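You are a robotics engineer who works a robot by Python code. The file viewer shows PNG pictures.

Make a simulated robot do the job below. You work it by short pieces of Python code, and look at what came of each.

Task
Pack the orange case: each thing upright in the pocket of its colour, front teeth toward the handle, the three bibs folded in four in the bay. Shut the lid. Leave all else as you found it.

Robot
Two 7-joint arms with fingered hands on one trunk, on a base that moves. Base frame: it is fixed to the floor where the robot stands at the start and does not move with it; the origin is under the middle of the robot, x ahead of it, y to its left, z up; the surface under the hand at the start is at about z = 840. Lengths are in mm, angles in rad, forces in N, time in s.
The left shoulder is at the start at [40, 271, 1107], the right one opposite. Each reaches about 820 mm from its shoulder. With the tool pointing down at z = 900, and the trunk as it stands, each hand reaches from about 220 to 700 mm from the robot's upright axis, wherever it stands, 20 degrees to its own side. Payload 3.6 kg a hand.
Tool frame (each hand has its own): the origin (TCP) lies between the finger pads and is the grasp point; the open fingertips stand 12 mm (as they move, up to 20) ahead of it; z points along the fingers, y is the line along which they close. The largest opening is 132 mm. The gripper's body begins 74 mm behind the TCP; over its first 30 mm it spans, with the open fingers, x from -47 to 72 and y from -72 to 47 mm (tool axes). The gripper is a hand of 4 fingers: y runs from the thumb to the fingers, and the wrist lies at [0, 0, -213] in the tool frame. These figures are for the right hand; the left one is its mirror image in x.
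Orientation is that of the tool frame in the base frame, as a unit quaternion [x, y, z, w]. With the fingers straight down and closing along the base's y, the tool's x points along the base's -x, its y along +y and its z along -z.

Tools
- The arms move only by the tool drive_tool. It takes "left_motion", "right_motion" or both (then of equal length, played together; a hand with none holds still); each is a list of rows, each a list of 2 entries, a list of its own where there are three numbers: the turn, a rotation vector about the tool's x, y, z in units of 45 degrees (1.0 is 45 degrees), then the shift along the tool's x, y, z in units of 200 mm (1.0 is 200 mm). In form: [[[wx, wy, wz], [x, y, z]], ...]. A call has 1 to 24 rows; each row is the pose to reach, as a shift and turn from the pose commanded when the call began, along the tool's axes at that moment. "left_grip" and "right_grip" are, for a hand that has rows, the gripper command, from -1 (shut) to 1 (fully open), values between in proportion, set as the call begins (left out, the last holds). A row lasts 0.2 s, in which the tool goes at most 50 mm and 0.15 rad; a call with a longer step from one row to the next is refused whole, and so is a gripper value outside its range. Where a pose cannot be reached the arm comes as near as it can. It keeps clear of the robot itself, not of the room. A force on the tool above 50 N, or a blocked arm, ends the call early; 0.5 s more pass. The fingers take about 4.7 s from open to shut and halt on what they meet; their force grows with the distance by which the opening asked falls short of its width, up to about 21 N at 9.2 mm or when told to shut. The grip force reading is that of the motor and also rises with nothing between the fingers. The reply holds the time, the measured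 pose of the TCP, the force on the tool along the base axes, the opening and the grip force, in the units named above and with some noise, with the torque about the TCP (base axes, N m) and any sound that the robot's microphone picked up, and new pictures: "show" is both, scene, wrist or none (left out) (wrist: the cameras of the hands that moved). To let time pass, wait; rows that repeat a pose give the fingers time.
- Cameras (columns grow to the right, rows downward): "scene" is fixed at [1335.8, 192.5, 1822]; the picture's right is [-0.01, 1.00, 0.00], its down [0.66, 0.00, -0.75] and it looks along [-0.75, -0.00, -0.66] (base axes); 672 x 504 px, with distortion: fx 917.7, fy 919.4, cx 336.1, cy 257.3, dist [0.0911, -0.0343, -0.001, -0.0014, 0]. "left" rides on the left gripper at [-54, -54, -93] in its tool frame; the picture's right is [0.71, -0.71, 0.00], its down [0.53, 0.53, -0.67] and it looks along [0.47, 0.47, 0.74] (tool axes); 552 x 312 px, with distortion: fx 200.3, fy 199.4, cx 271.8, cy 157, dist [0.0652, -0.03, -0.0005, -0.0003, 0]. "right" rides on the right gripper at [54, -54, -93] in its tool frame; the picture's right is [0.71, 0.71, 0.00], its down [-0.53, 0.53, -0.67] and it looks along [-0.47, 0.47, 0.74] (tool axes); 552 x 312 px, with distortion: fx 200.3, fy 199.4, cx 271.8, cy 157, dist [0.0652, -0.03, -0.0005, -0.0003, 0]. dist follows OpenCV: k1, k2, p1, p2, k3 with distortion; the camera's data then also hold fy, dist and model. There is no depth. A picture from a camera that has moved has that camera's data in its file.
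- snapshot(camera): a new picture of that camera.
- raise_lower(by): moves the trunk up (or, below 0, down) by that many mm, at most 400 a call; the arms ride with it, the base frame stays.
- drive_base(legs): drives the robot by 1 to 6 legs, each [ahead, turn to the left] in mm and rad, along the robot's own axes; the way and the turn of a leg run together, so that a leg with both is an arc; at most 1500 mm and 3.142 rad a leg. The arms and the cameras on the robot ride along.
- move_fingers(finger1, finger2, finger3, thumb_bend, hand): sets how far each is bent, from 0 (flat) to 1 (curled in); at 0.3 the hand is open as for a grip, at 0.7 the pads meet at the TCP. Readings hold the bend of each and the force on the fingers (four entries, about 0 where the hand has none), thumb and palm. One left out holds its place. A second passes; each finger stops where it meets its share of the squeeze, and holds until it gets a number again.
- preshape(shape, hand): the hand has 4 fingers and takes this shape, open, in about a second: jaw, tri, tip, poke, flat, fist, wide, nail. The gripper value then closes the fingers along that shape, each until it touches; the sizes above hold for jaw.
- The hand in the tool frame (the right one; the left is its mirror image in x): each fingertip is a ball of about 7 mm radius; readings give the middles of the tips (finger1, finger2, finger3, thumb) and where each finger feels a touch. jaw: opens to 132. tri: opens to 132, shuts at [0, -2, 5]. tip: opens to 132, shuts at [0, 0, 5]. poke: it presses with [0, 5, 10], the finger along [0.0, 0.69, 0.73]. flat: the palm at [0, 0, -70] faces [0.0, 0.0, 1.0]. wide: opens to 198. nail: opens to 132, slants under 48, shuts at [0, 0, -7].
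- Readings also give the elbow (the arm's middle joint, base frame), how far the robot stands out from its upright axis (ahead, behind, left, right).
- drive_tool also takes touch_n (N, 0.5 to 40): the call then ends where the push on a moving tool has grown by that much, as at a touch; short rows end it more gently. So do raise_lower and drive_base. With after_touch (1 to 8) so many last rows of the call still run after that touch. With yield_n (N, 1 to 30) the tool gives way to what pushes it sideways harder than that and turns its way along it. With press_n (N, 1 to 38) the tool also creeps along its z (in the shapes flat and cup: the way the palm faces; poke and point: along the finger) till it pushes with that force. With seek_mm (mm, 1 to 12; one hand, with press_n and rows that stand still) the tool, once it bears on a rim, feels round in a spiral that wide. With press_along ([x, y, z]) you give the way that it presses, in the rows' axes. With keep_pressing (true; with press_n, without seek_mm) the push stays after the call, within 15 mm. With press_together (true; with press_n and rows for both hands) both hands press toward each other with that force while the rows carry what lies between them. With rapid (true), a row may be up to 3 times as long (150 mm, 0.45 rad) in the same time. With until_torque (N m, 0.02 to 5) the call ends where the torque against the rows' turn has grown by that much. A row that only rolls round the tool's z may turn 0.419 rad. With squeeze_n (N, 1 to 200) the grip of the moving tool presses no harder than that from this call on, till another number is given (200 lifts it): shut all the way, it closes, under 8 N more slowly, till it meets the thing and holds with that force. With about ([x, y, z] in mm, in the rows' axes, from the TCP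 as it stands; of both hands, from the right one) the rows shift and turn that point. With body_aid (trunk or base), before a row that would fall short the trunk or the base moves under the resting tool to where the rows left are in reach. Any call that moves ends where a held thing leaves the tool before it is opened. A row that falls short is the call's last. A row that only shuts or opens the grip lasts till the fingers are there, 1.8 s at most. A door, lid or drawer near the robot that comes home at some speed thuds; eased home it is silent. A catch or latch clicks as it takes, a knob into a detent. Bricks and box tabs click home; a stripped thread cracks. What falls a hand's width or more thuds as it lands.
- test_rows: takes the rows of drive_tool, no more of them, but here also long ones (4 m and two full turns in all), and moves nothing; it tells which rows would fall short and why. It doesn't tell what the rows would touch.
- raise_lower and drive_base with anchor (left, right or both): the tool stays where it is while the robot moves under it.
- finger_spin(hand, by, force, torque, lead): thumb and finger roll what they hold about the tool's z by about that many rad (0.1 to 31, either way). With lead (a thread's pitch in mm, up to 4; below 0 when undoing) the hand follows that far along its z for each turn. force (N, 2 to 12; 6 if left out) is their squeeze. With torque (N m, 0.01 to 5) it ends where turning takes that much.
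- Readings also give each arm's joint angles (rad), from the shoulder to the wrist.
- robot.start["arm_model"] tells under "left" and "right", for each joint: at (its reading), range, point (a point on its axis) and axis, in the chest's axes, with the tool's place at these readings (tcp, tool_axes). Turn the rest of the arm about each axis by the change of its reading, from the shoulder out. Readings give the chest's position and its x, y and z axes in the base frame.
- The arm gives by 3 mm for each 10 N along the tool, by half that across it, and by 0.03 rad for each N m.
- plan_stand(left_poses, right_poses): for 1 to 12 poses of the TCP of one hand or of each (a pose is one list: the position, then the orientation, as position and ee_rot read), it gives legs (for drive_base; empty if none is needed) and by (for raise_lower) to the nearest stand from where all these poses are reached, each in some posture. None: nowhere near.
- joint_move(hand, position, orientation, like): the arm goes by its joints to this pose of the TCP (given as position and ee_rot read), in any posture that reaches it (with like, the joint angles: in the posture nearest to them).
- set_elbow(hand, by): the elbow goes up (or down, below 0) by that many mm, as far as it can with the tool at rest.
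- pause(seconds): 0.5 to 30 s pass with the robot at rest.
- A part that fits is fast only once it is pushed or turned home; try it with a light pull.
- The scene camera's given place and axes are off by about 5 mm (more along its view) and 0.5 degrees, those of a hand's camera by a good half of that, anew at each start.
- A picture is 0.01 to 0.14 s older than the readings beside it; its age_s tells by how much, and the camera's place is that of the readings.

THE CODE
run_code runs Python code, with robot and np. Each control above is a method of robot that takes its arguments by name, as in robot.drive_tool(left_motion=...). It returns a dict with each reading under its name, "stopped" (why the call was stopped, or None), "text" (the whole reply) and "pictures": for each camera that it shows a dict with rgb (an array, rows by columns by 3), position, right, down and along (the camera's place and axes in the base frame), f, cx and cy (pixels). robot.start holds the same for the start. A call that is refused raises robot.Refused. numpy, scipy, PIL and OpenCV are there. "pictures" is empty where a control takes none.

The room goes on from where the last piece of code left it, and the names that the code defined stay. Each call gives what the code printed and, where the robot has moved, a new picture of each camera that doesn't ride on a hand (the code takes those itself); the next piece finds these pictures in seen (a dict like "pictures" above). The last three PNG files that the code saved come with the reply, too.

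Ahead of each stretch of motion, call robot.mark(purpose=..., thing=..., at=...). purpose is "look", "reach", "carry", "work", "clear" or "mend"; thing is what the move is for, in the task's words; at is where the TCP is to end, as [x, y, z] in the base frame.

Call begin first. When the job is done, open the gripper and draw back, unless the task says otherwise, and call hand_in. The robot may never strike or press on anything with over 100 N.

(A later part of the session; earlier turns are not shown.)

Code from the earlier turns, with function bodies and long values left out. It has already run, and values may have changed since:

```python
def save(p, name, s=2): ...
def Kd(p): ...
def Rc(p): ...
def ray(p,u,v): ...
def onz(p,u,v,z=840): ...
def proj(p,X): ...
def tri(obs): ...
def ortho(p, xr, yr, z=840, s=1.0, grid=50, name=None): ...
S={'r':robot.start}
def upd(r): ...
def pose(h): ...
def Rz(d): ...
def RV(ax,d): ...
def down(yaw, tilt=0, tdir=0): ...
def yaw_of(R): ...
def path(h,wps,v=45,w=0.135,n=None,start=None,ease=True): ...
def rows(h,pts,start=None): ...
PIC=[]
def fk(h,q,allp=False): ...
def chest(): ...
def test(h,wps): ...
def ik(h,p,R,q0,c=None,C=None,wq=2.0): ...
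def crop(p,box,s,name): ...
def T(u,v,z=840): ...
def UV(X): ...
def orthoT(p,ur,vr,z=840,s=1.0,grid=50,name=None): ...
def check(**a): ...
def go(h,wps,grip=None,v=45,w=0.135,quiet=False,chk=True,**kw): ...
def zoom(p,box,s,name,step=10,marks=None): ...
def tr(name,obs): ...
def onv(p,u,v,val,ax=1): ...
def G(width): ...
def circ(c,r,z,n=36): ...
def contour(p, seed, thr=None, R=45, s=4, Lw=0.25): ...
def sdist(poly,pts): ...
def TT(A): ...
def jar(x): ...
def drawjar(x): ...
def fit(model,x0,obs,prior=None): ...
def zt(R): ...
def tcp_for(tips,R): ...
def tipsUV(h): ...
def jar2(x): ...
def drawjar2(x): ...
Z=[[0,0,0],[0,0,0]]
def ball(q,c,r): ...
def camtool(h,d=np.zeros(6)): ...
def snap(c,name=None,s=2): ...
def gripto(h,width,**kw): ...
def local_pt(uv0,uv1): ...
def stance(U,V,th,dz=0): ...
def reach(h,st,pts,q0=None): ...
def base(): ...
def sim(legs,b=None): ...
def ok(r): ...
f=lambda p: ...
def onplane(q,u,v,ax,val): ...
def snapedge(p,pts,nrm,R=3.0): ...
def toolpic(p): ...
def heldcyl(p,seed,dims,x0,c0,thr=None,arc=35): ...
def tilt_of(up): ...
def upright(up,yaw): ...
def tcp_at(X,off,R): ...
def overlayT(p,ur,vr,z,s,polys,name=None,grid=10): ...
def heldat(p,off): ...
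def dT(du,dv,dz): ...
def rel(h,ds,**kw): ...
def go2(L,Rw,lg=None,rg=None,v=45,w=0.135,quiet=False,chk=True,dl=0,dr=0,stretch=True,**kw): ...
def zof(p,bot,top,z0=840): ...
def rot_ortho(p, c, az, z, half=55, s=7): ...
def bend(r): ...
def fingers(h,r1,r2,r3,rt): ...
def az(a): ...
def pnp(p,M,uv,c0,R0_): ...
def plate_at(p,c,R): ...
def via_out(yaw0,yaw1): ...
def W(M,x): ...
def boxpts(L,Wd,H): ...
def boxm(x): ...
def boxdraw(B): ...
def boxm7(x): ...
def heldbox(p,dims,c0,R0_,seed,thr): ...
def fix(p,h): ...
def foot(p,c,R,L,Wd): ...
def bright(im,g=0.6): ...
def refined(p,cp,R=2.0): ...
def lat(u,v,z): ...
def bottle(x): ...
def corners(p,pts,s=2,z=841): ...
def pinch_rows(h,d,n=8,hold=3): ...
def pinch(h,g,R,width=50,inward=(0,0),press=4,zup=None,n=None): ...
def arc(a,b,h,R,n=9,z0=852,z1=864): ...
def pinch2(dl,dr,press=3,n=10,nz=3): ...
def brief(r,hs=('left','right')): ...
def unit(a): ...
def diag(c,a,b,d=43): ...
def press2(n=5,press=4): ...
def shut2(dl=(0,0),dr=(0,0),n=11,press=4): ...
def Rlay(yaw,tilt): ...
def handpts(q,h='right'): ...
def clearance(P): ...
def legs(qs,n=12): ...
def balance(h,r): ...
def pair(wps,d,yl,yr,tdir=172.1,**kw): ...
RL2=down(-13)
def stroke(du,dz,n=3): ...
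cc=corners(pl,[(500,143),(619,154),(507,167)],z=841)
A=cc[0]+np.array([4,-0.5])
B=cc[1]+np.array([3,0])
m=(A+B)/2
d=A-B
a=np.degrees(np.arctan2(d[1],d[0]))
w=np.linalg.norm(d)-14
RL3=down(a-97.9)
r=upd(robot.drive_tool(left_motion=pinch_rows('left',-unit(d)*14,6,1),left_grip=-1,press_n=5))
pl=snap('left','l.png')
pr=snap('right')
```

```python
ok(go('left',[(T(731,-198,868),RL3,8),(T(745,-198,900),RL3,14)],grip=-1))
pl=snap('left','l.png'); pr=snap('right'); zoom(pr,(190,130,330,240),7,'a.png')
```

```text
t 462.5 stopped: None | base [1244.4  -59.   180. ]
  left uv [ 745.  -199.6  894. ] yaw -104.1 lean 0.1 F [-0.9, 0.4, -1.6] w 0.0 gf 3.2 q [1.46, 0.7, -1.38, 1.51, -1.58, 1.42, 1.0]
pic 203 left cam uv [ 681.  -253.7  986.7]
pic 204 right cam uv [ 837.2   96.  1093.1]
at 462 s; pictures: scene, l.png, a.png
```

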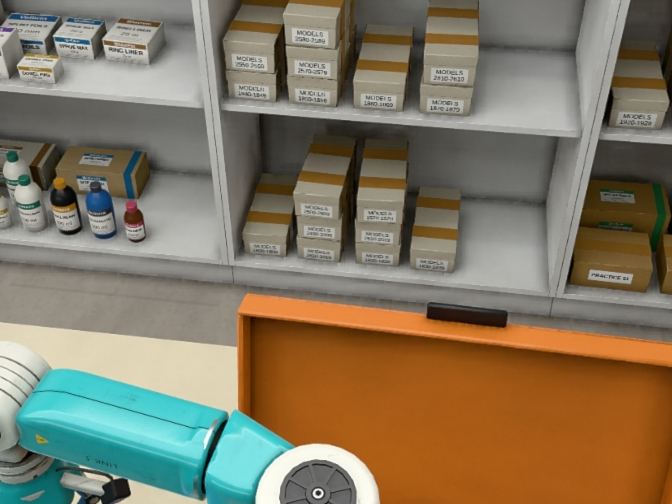

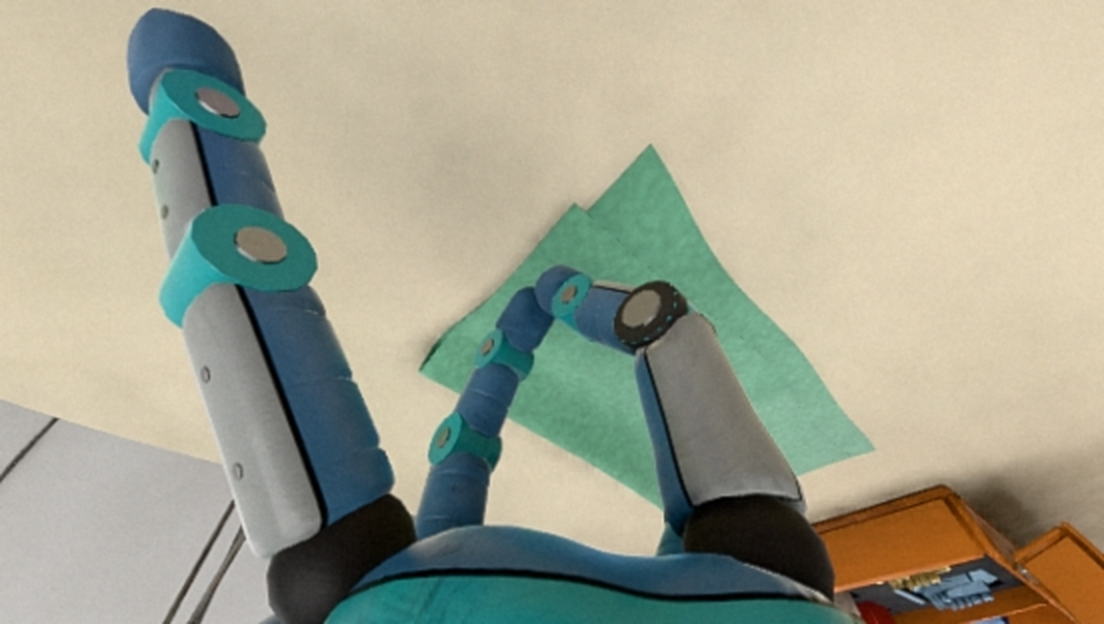

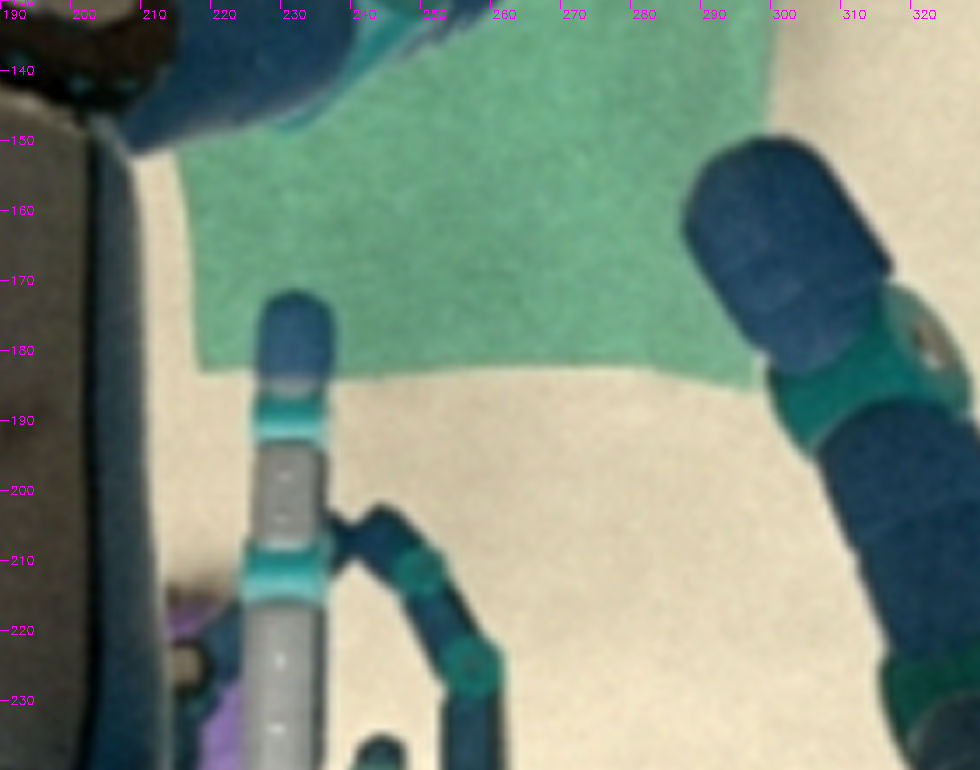

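```python
cc=corners(pl,[(574,204),(651,144),(419,369),(875,449),(587,212)],z=841.5); print(cc,np.linalg.norm(cc[0]-cc[1]))
orthoT(pr,(660,920),(-240,140),843,2.5,20,'c.png')
```

```text
[[ 730.4 -198.3]
 [ 696.9 -192.3]
 [ 858.1 -199.2]
 [ 739.3   81.3]
 [ 729.7 -192.1]] 34.001474420097594
at 462 s; pictures: c.png
```

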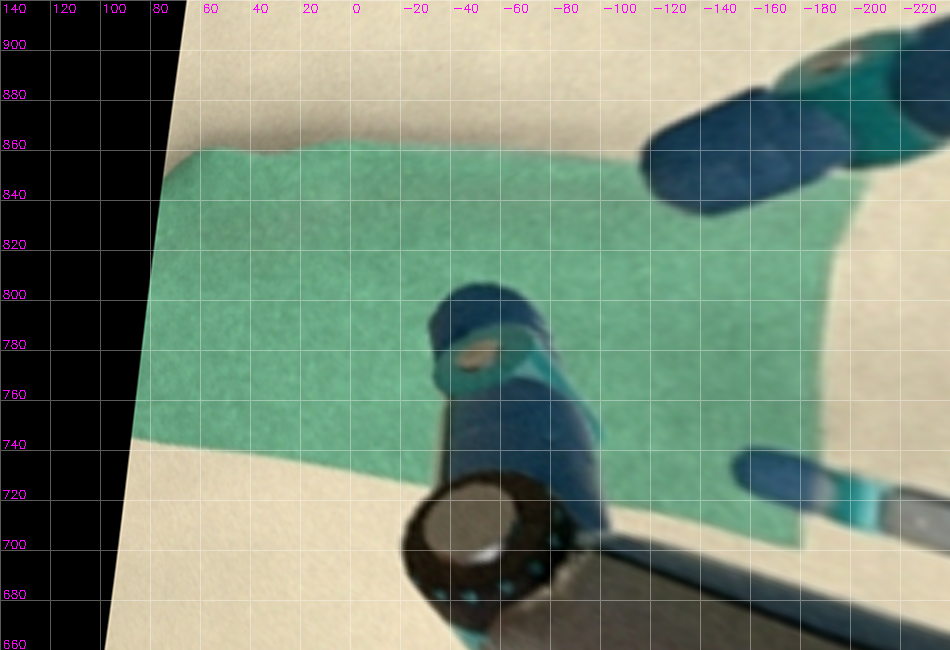

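```python
RR2=down(-12)
robot.mark(purpose='reach',thing='green bib',at=T(796,-49,851).tolist())
r=go2([(T(760,-230,950),down(-85),25),(T(790,-290,1000),down(-55),25)],[(T(805,-25,960),down(-60),30),(T(796,-49,895),RR2,25),(T(796,-49,854),RR2,14)],lg=G(56),rg=G(76),stretch=False); ok(r)
t0={h:np.array(r[h+'_ft_torque']) for h in ('left','right')}; f0={h:np.array(r[h+'_force']) for h in ('left','right')}
r=upd(robot.drive_tool(right_motion=[Z]*4,press_n=6)); brief(r,('right',)); balance('right',r)
r=upd(robot.drive_tool(right_motion=[Z]*2,right_grip=-1,press_n=6)); brief(r,('right',))
pl=snap('left','l0.png'); pr=snap('right','r.png')
orthoT(pl,(660,920),(-240,140),843,2.5,20,'c.png')
```

```text
t 467.1 stopped: None | base [1244.4  -59.   180. ]
  left uv [ 789.5 -288.7  999.9] yaw -54.8 lean 0.2 F [-0.3, 0.5, -1.6] w 55.9 gf 0.0 q [1.55, 1.07, -1.28, 1.82, -1.4, 1.56, 1.83]
  right uv [795.5 -48.5 853.8] yaw -12.2 lean 0.2 F [0.1, -0.3, 0.4] w 75.1 gf 0.0 q [1.42, 0.38, -1.36, 1.44, -1.71, 1.45, -0.16]
t 468.2 stopped: None | base [1244.4  -59.   180. ]
  right uv [796.  -49.3 850.6] yaw -12.2 lean 0.3 F [-0.2, 0.1, 7.1] w 75.8 gf 0.2 q [1.42, 0.37, -1.36, 1.44, -1.71, 1.45, -0.16]
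right dF [ 0.4  0.4 -6.7] dT [-0.2 -0.  -0. ] centre of pressure y (mm) 24.9 [[95.8, -0.3, -8.9], [0.0, 44.8, 5.1], [-92.1, 0.1, -5.5], [-0.9, -43.8, 4.9]]
t 472.5 stopped: None | base [1244.4  -59.   180. ]
  right uv [796.  -49.2 850.7] yaw -12.2 lean 0.2 F [0.0, 0.1, 5.2] w 4.4 gf 20.7 q [1.42, 0.38, -1.36, 1.44, -1.71, 1.44, -0.16]
pic 205 left cam uv [ 787.3 -372.3 1093. ]
pic 206 right cam uv [ 740.5 -100.9  943.6]
at 473 s; pictures: scene, l0.png, r.png, c.png
```

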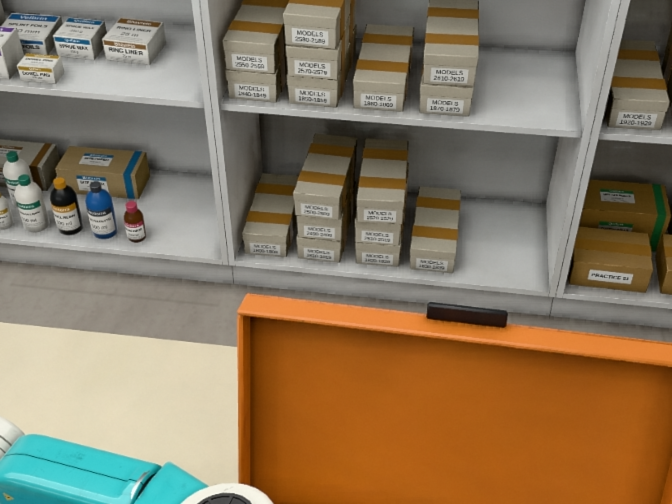

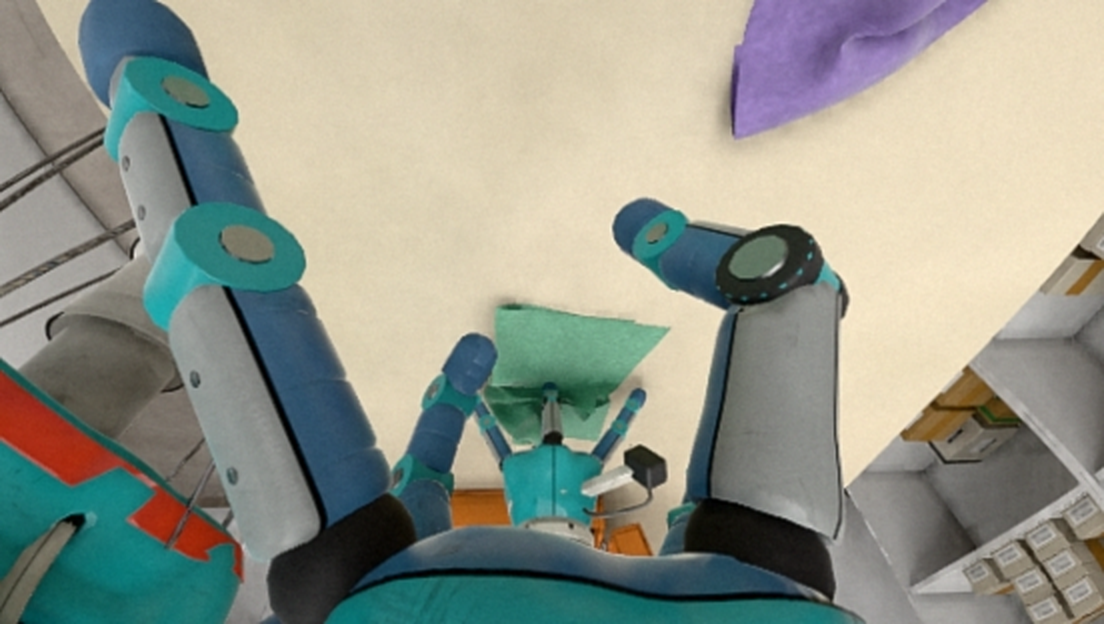

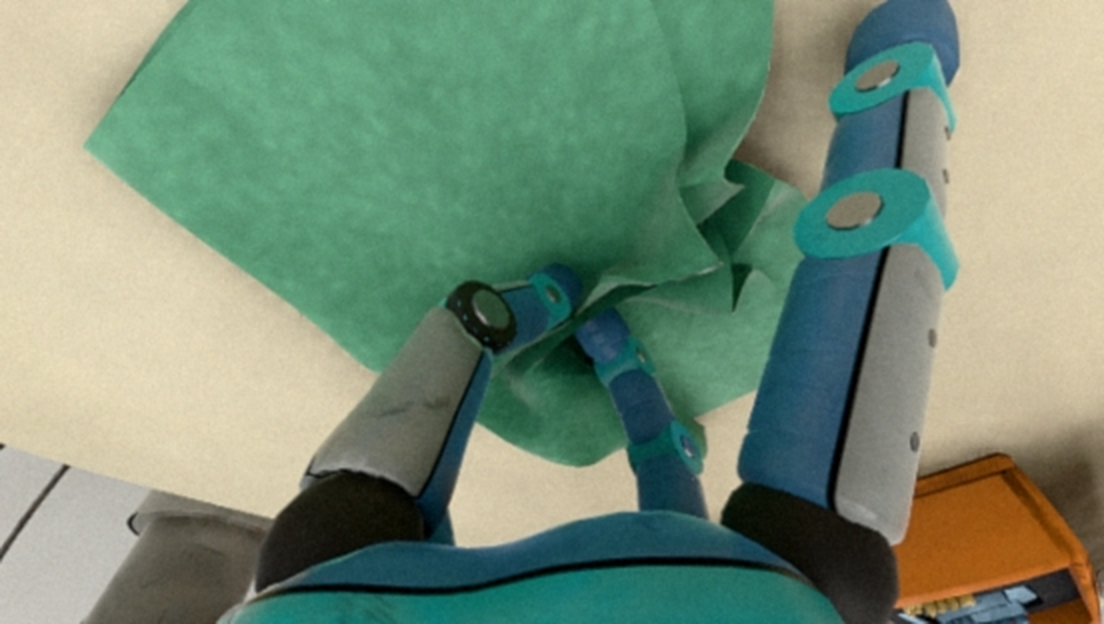

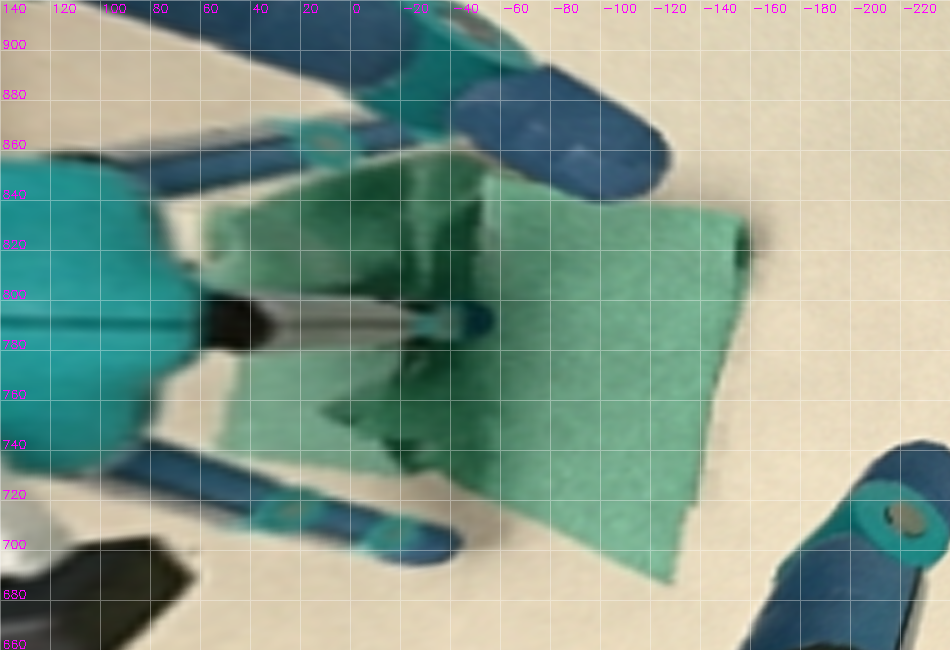

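```python
robot.mark(purpose='work',thing='green bib',at=T(796,-49,985).tolist())
ok(go('right',[(T(796,-49,875),RR2,10),(T(796,-45,985),RR2,22)],grip=-1))
pl=snap('left','l.png'); pr=snap('right','r.png')
```

```text
t 474.6 stopped: None | base [1244.4  -59.   180. ]
  right uv [796.  -44.4 983. ] yaw -11.8 lean 0.2 F [-0.1, -0.1, -0.1] w 4.4 gf 20.8 q [1.6, 0.47, -1.22, 1.5, -1.52, 1.63, -0.15]
pic 207 left cam uv [ 787.  -372.2 1092.8]
pic 208 right cam uv [ 740.9  -96.3 1075.6]
at 475 s; pictures: scene, l.png, r.png
```

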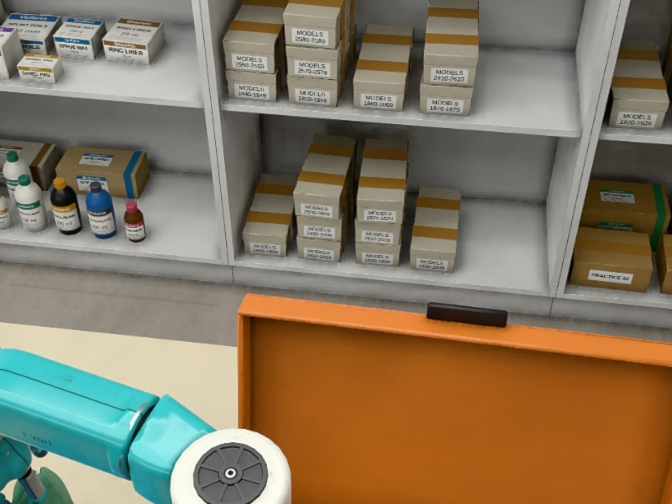

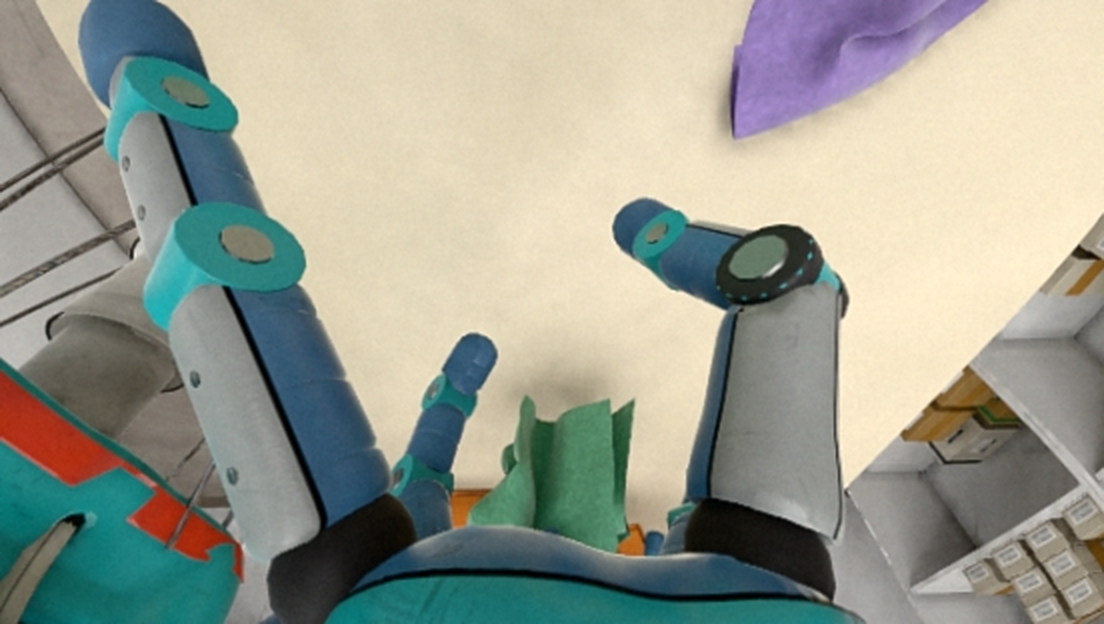

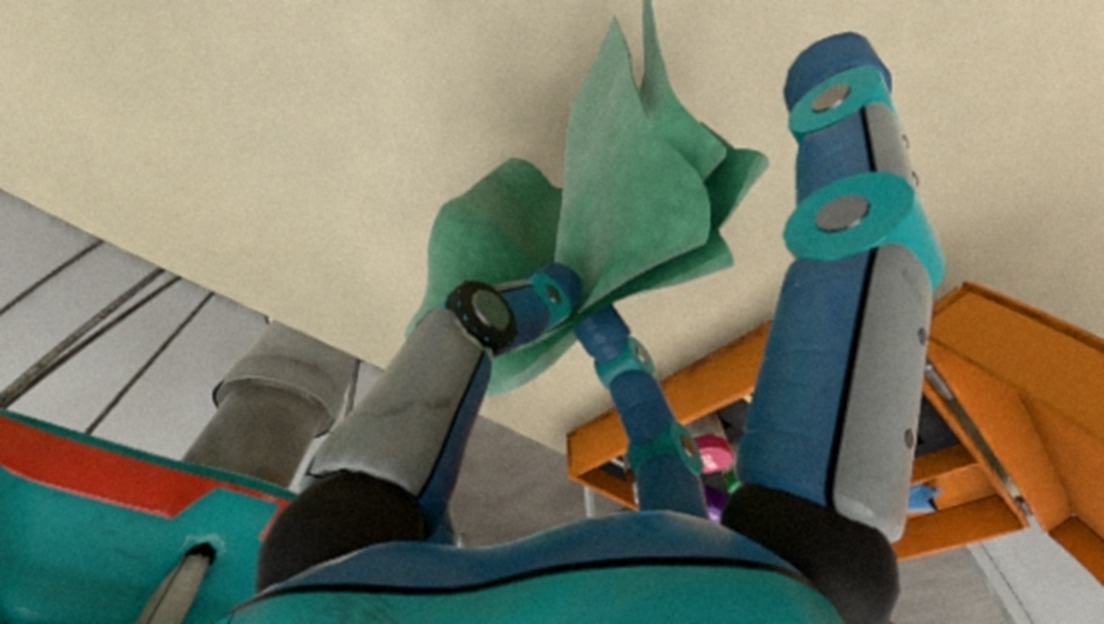

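```python
robot.mark(purpose='carry',thing='green bib',at=T(875,528,890).tolist())
wp=[(T(805,30,1050),down(-25)),(T(830,330,1060),down(-75)),(T(790,515,1025),Rlay(262,8))]
ok(go('right',wp,grip=-1))
pr=snap('right','r0.png')
wp=[(T(775,529,972),Rlay(262,12),18),(T(805,529,948),Rlay(262,24),14),(T(850,528,910),Rlay(262,38),14),(T(880,528,892),Rlay(262,42),10)]
ok(go('right',wp,grip=-1)); print(UV(S['r']['right_elbow']))
pr=snap('right','r.png')
```

```text
t 478.8 stopped: None | base [1244.4  -59.1  180. ]
  right uv [ 791.1  515.6 1023.6] yaw -98.2 lean 8.1 F [0.0, -0.3, -0.1] w 4.1 gf 21.7 q [1.19, 1.66, -1.1, 1.43, -1.37, 1.46, 0.07]
pic 209 right cam uv [ 749.6  567.6 1123.3]
t 482.9 stopped: None | base [1244.4  -59.   180. ]
  right uv [880.1 527.3 892.4] yaw -97.9 lean 41.8 F [-0.3, 0.1, 0.1] w 4.1 gf 21.4 q [0.93, 2.06, -1.68, 2.0, -2.0, 0.05, 0.62]
[1227.8  508.6 1256.1]
pic 210 right cam uv [901.1 579.2 998.4]
at 483 s; pictures: scene, r0.png, r.png
```

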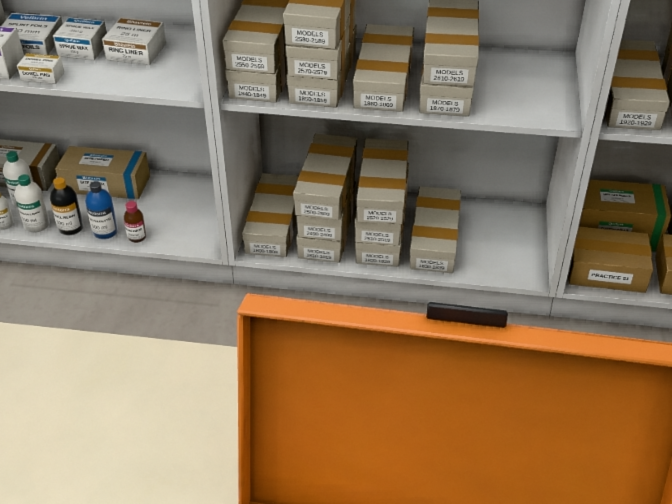

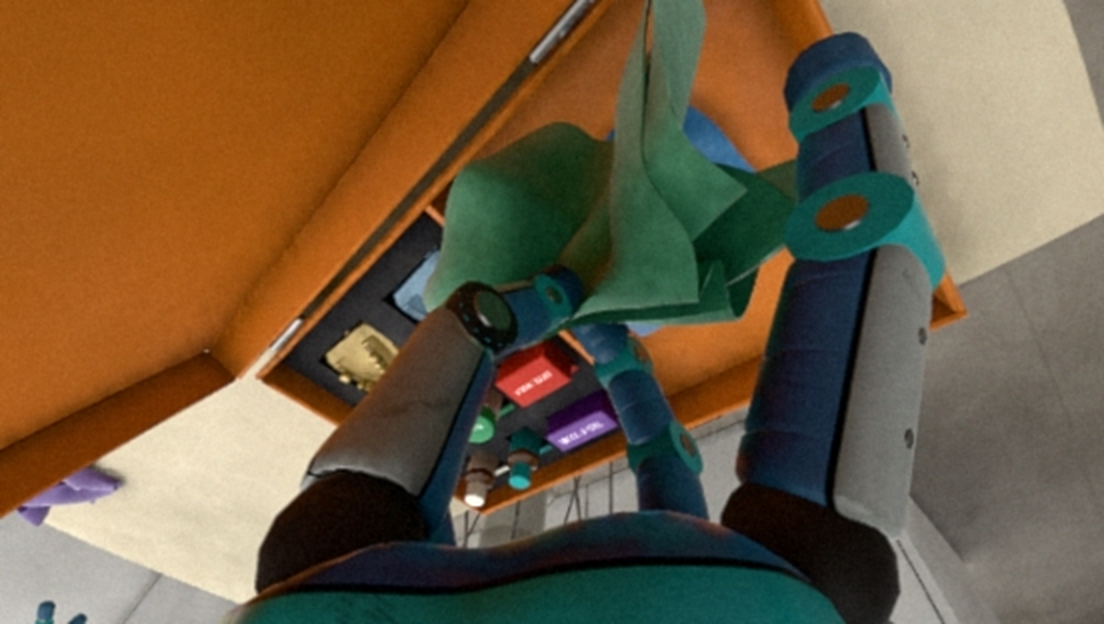

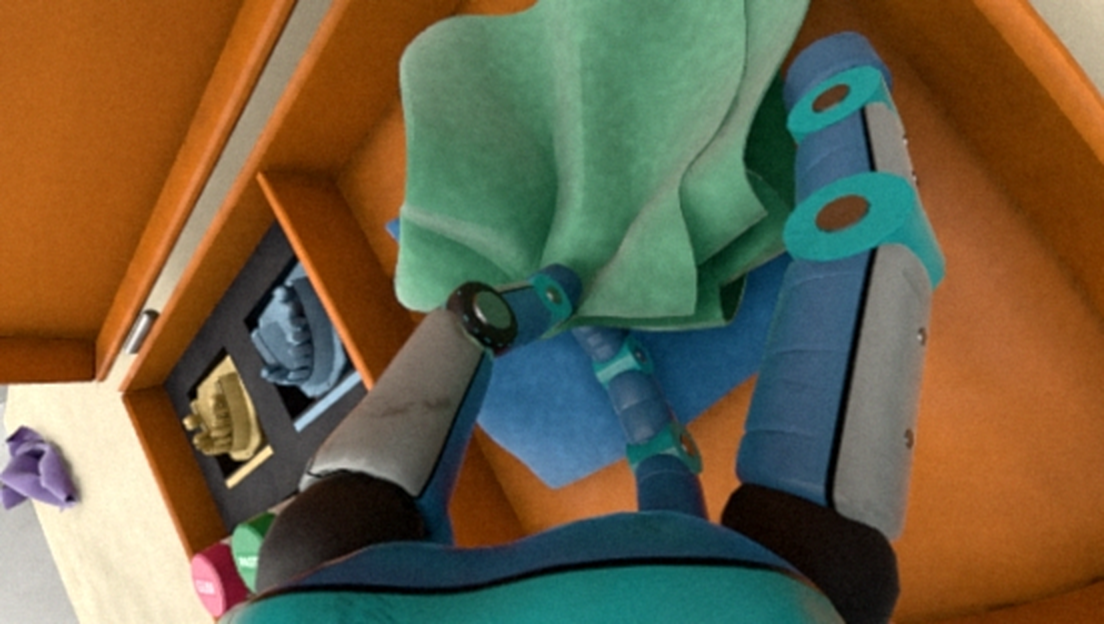

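```python
orthoT(pr,(720,1020),(400,660),868,2.5,20,'c.png')
print(corners(pr,[(400,295),(403,60),(455,18),(540,5)],z=868)); print(corners(pr,[(695,315),(730,322),(690,180)],z=905)); print(corners(pr,[(387,228),(556,488),(760,378)],z=852))
```

```text
[[832.7 450.3]
 [763.1 515.6]
 [772.2 542.4]
 [796.7 568. ]]
[[905.9 560.5]
 [910.9 565.6]
 [881.1 575.4]]
[[793.8 449.8]
 [942.8 458.2]
 [936.7 555.2]]
at 483 s; pictures: c.png
```

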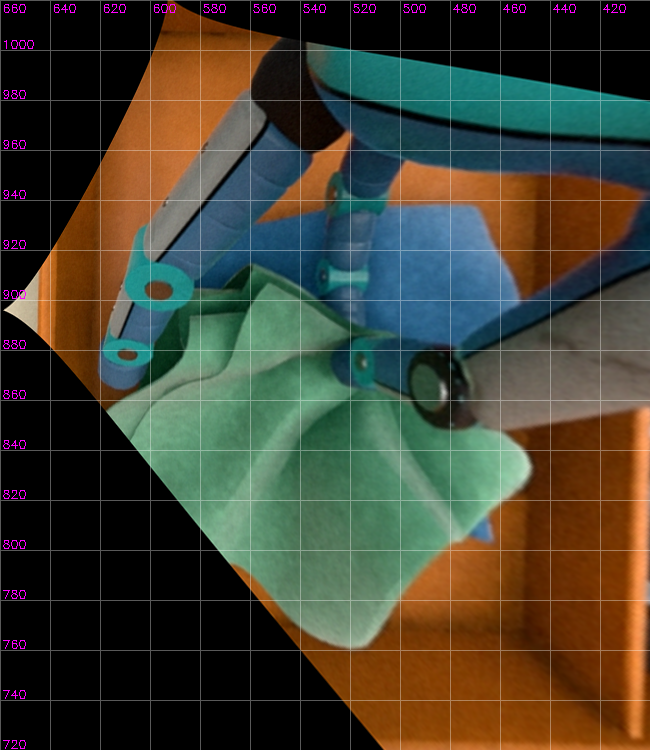

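```python
ok(go('right',[(T(910,526,897),Rlay(280,34),9),(T(945,524,892),Rlay(294,28),9)],grip=-1)); print(UV(S['r']['right_elbow']))
pr=snap('right','r.png')
orthoT(pr,(720,1020),(400,660),868,2.5,20,'c.png')
```

```text
t 486.0 stopped: None | base [1244.4  -59.   180. ]
  right uv [945.6 524.6 891.6] yaw -65.8 lean 28.1 F [-0.1, -0.1, 0.2] w 4.1 gf 21.2 q [1.47, 2.15, -2.1, 1.84, -0.82, 0.65, -1.12]
[1261.3  507.1 1242.9]
pic 211 right cam uv [914.4 565.6 999.9]
at 486 s; pictures: scene, r.png, c.png
```

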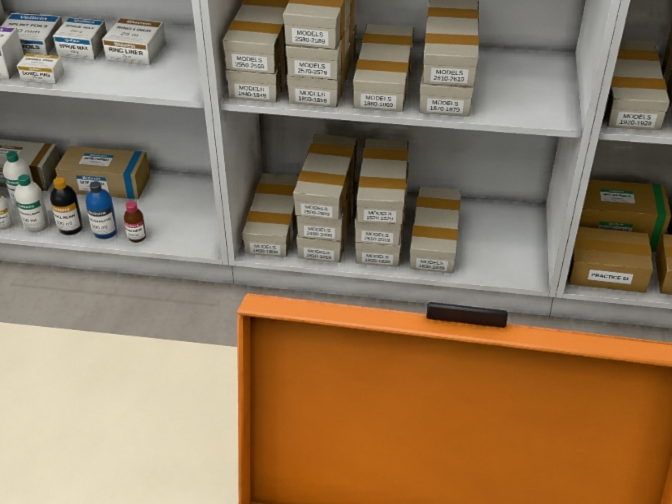

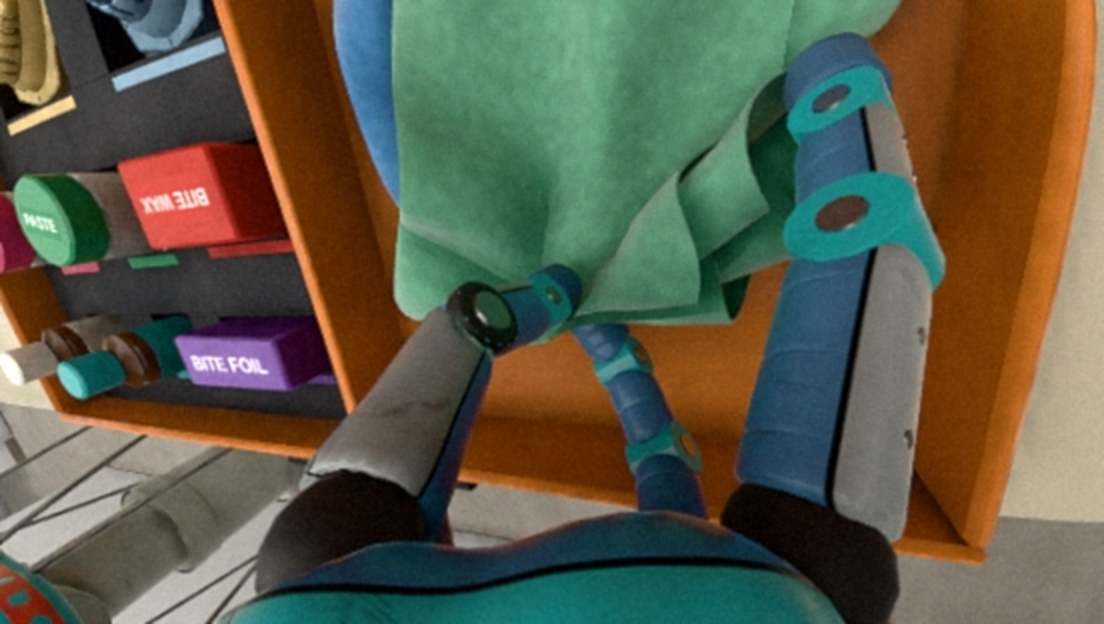

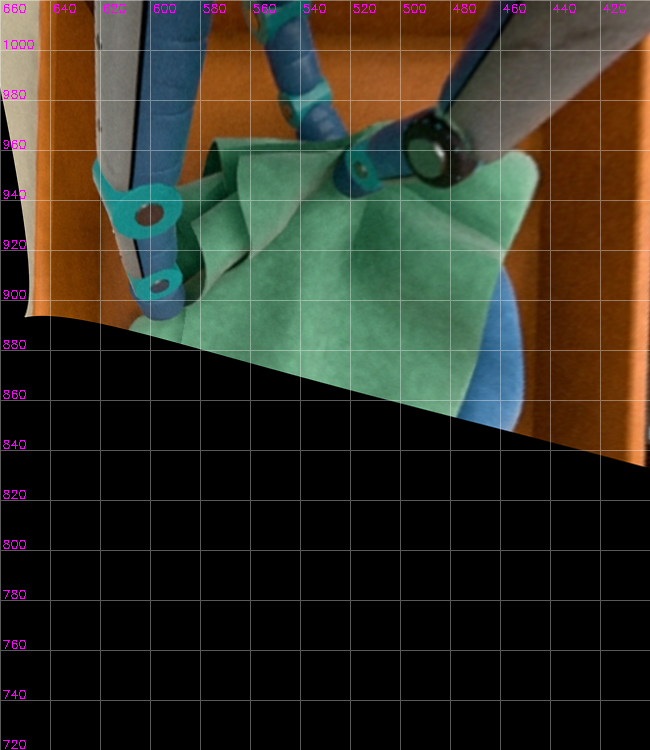

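```python
ok(go('right',[(T(952,523,882),Rlay(294,28),6)],grip=-1))
robot.mark(purpose='clear',thing='green bib',at=T(880,520,1030).tolist())
gripto('right',24)
ok(go('right',[(T(966,529,900),Rlay(294,26),9),(T(960,530,940),Rlay(285,18),16),(T(885,540,1030),Rlay(245,4),28)])); print(UV(S['r']['right_elbow']))
pr=snap('right','r.png')
orthoT(pr,(720,1020),(400,660),866,2.5,20,'c.png')
```

```text
t 487.0 stopped: None | base [1244.4  -59.   180. ]
  right uv [951.5 522.8 881.6] yaw -65.9 lean 28.1 F [-0.1, 0.1, 0.1] w 4.1 gf 20.7 q [1.47, 2.15, -2.13, 1.85, -0.8, 0.61, -1.15]
t 488.3 stopped: None | base [1244.4  -59.   180. ]
  right uv [951.3 522.7 881.7] yaw -65.9 lean 28.1 F [0.0, 0.1, 0.1] w 24.4 gf 0.1 q [1.47, 2.15, -2.13, 1.85, -0.8, 0.61, -1.15]
t 491.8 stopped: None | base [1244.4  -59.   180. ]
  right uv [ 884.8  540.7 1029.1] yaw -115.3 lean 3.9 F [0.1, -0.3, 0.1] w 24.4 gf 0.1 q [1.38, 1.93, -1.4, 1.65, -1.28, 1.45, 0.31]
[1187.9  511.  1251. ]
pic 212 right cam uv [ 853.8  605.  1125.7]
at 492 s; pictures: scene, r.png, c.png
```

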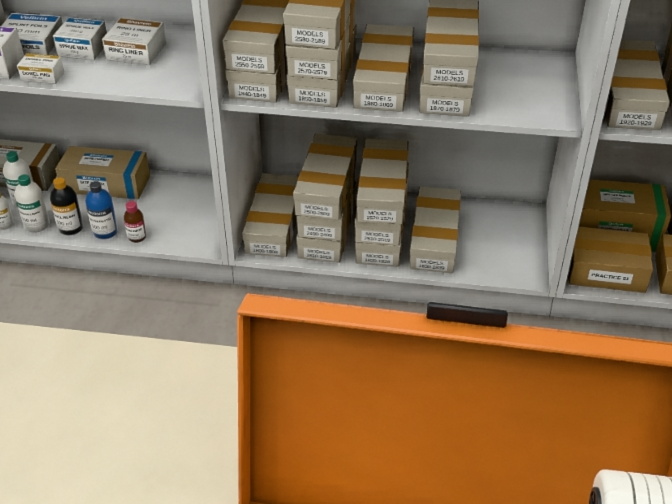

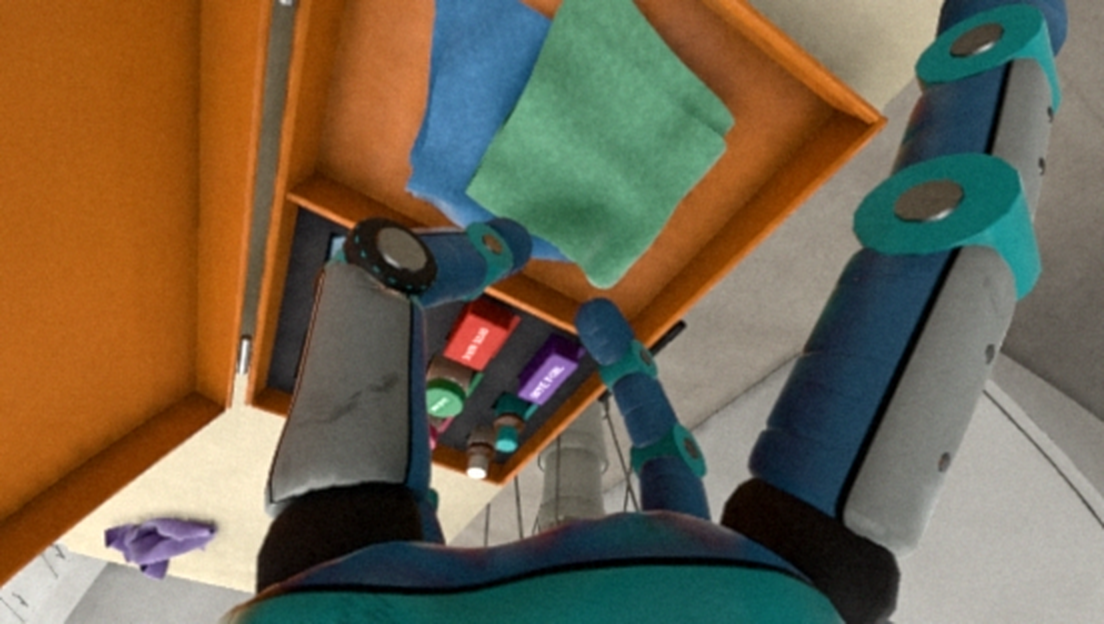

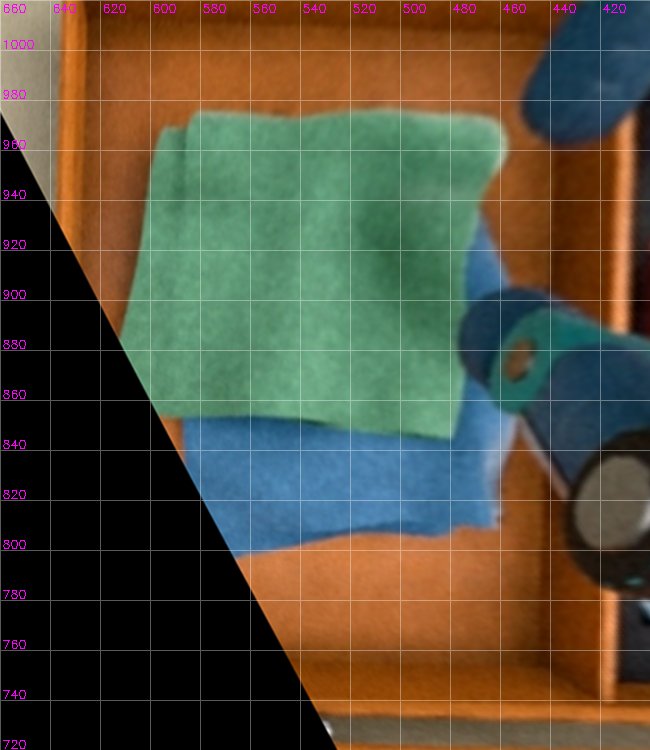

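```python
zoom(PIC[190],(55,120,175,220),8,'a.png'); zoom(PIC[192],(0,110,90,200),10,'b.png')
# earlier pictures that show it large
out=[]
for p in PIC:
    if p.get('cam')=='scene' or 'id' not in p: continue
    rgb=p['rgb'].astype(int); m=(rgb[...,2]>rgb[...,1]+35)&(rgb[...,0]>rgb[...,1]+15)&(rgb[...,2]>rgb[...,0]+10)
    if m.sum()>2500: 
        ys,xs=np.nonzero(m); out.append((p['id'],p['cam'],int(m.sum()),UV(p['position']).round(0).tolist(),(xs.min(),ys.min(),xs.max(),ys.max())))
for o in out: print(o)
```

```text
(3, 'right', 2862, [647.0, -265.0, 1378.0], (np.int64(96), np.int64(87), np.int64(378), np.int64(304)))
(12, 'right', 4224, [658.0, -26.0, 971.0], (np.int64(487), np.int64(172), np.int64(551), np.int64(261)))
(13, 'right', 4029, [658.0, -25.0, 965.0], (np.int64(491), np.int64(178), np.int64(551), np.int64(269)))
(30, 'left', 2992, [820.0, 152.0, 1131.0], (np.int64(272), np.int64(182), np.int64(551), np.int64(280)))
(32, 'left', 2831, [895.0, 163.0, 1131.0], (np.int64(282), np.int64(187), np.int64(551), np.int64(284)))
(36, 'left', 2507, [647.0, -130.0, 1069.0], (np.int64(86), np.int64(124), np.int64(233), np.int64(189)))
(40, 'left', 3346, [631.0, -137.0, 1008.0], (np.int64(64), np.int64(155), np.int64(240), np.int64(237)))
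(41, 'left', 5556, [630.0, -136.0, 944.0], (np.int64(16), np.int64(210), np.int64(231), np.int64(311)))
(42, 'left', 5381, [630.0, -137.0, 946.0], (np.int64(18), np.int64(206), np.int64(231), np.int64(311)))
(43, 'left', 5080, [631.0, -136.0, 946.0], (np.int64(18), np.int64(207), np.int64(231), np.int64(311)))
(44, 'left', 5559, [630.0, -136.0, 958.0], (np.int64(28), np.int64(196), np.int64(234), np.int64(302)))
(45, 'left', 4902, [630.0, -136.0, 958.0], (np.int64(28), np.int64(196), np.int64(234), np.int64(302)))
(50, 'left', 5023, [443.0, -274.0, 1042.0], (np.int64(91), np.int64(90), np.int64(270), np.int64(191)))
(51, 'left', 5985, [444.0, -274.0, 988.0], (np.int64(50), np.int64(117), np.int64(270), np.int64(242)))
(52, 'left', 10172, [441.0, -274.0, 947.0], (np.int64(10), np.int64(154), np.int64(270), np.int64(293)))
(53, 'left', 9786, [441.0, -274.0, 962.0], (np.int64(27), np.int64(140), np.int64(272), np.int64(274)))
(54, 'left', 7594, [441.0, -274.0, 972.0], (np.int64(39), np.int64(131), np.int64(271), np.int64(261)))
(68, 'left', 3385, [524.0, 150.0, 1054.0], (np.int64(15), np.int64(64), np.int64(322), np.int64(277)))
(69, 'left', 5529, [526.0, 152.0, 965.0], (np.int64(4), np.int64(109), np.int64(333), np.int64(289)))
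(70, 'left', 3992, [526.0, 152.0, 966.0], (np.int64(4), np.int64(110), np.int64(331), np.int64(289)))
(71, 'left', 4023, [526.0, 152.0, 980.0], (np.int64(6), np.int64(110), np.int64(331), np.int64(286)))
(72, 'left', 4254, [882.0, 359.0, 1070.0], (np.int64(220), np.int64(65), np.int64(332), np.int64(172)))
(73, 'left', 2752, [880.0, 360.0, 997.0], (np.int64(220), np.int64(105), np.int64(332), np.int64(172)))
(74, 'left', 2899, [880.0, 357.0, 991.0], (np.int64(220), np.int64(140), np.int64(333), np.int64(174)))
(75, 'left', 2987, [882.0, 356.0, 975.0], (np.int64(220), np.int64(140), np.int64(334), np.int64(174)))
(86, 'left', 3697, [880.0, 219.0, 999.0], (np.int64(405), np.int64(101), np.int64(540), np.int64(149)))
(87, 'left', 4236, [880.0, 219.0, 974.0], (np.int64(421), np.int64(118), np.int64(551), np.int64(173)))
(128, 'left', 2649, [848.0, -297.0, 1077.0], (np.int64(438), np.int64(0), np.int64(551), np.int64(33)))
(130, 'left', 3187, [923.0, -249.0, 1023.0], (np.int64(63), np.int64(76), np.int64(551), np.int64(287)))
(134, 'left', 4541, [840.0, -333.0, 1080.0], (np.int64(420), np.int64(0), np.int64(551), np.int64(55)))
(177, 'left', 2913, [810.0, -558.0, 1133.0], (np.int64(453), np.int64(0), np.int64(545), np.int64(275)))
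(189, 'left', 4061, [620.0, -339.0, 1108.0], (np.int64(172), np.int64(0), np.int64(524), np.int64(249)))
(190, 'right', 3344, [810.0, -60.0, 1110.0], (np.int64(65), np.int64(135), np.int64(163), np.int64(207)))
(205, 'left', 4777, [787.0, -372.0, 1093.0], (np.int64(367), np.int64(0), np.int64(491), np.int64(67)))
(207, 'left', 4855, [787.0, -372.0, 1093.0], (np.int64(366), np.int64(0), np.int64(491), np.int64(68)))
at 492 s; pictures: a.png, b.png
```

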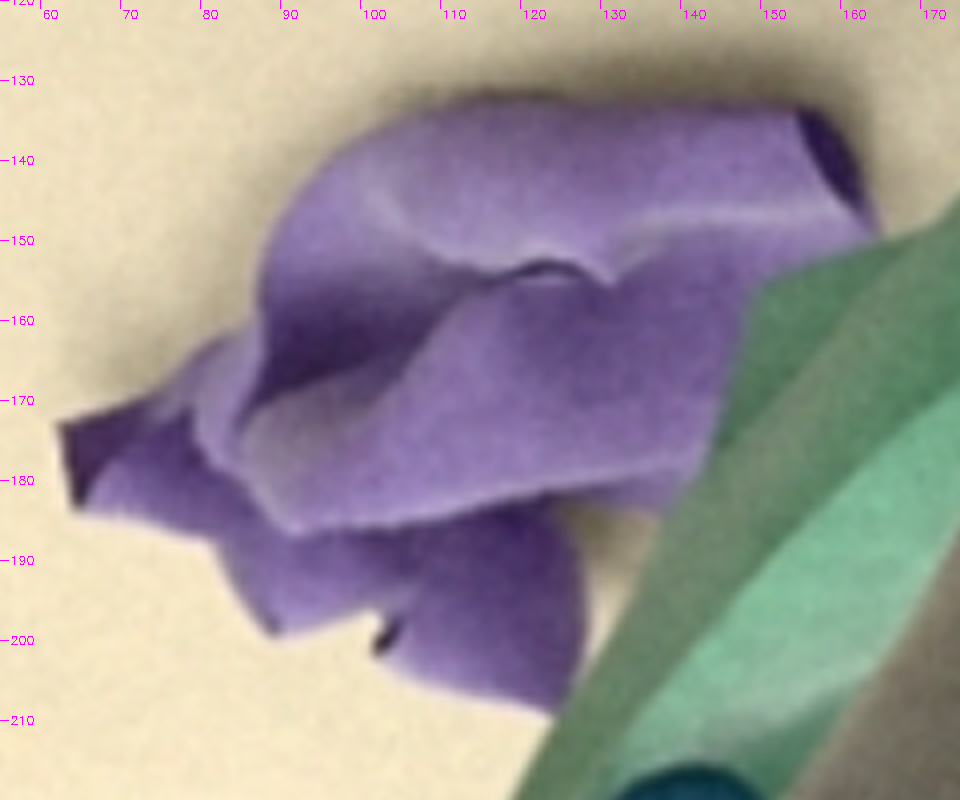

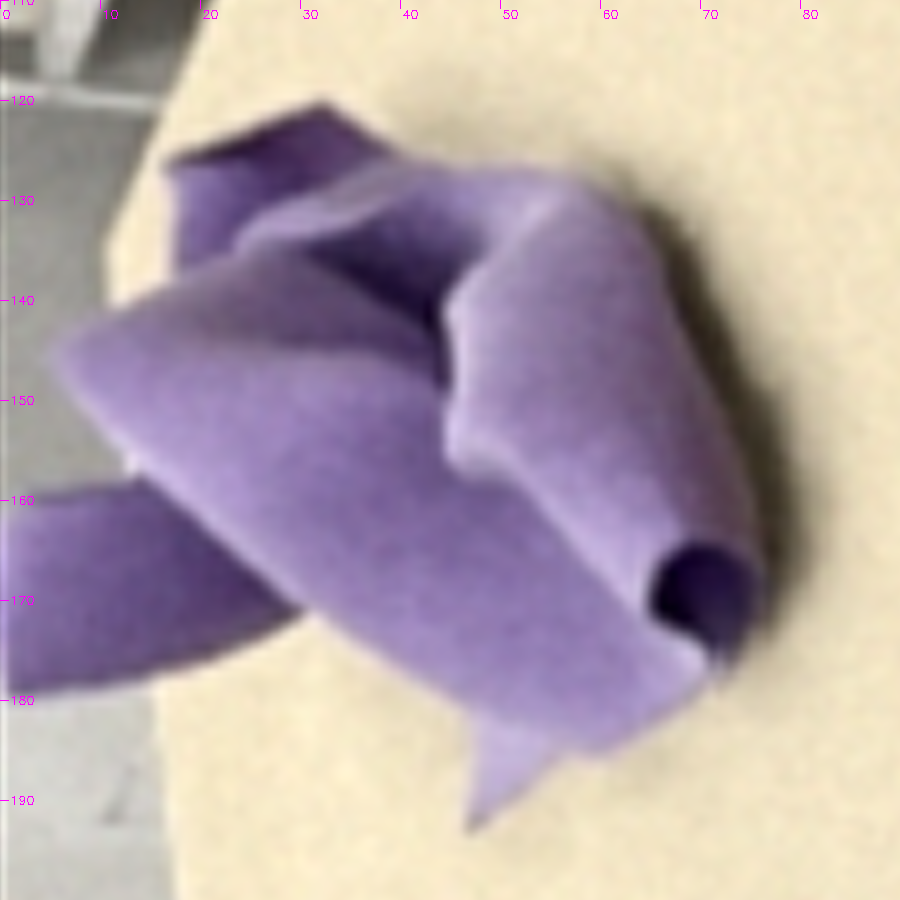

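```python
robot.mark(purpose='reach',thing='purple bib',at=T(670,-470,1040).tolist())
r=go2([(T(672,-470,1045),down(-20),25)],[(T(880,300,1060),down(215),45),(T(780,-110,1060),down(180),45)],lg=G(50),rg=G(50)) if 'in reach' in test('right',[(T(880,300,1060),down(215),45),(T(780,-110,1060),down(180),45)])['text'][:30] else None
if r is None: r=go2([(T(672,-470,1045),down(-20),25)],[(T(880,300,1060),down(225),45),(T(780,-110,1060),down(205),45)],lg=G(50),rg=G(50))
ok(r)
pl=snap('left','l.png'); pr=snap('right','r.png')
orthoT(pl,(440,760),(-580,-240),850,2.8,20,'c.png')
```

```text
every row is in reach
t 495.3 stopped: None | base [1244.4  -59.1  180. ]
  left uv [ 671.4 -469.5 1044.8] yaw -20.3 lean 0.4 F [-0.2, 0.7, -2.0] w 51.4 gf 0.0 q [1.58, 1.07, -1.31, 1.03, -1.42, 1.7, 1.66]
  right uv [ 780.1 -109.8 1058.4] yaw -179.8 lean 0.2 F [-0.1, -0.3, -0.1] w 49.2 gf 0.2 q [1.94, 0.3, -1.4, 1.13, -1.23, 1.58, 2.64]
pic 213 left cam uv [ 715.1 -539.7 1137.8]
pic 214 right cam uv [ 823.9  -47.7 1151.5]
at 495 s; pictures: scene, l.png, r.png, c.png
```

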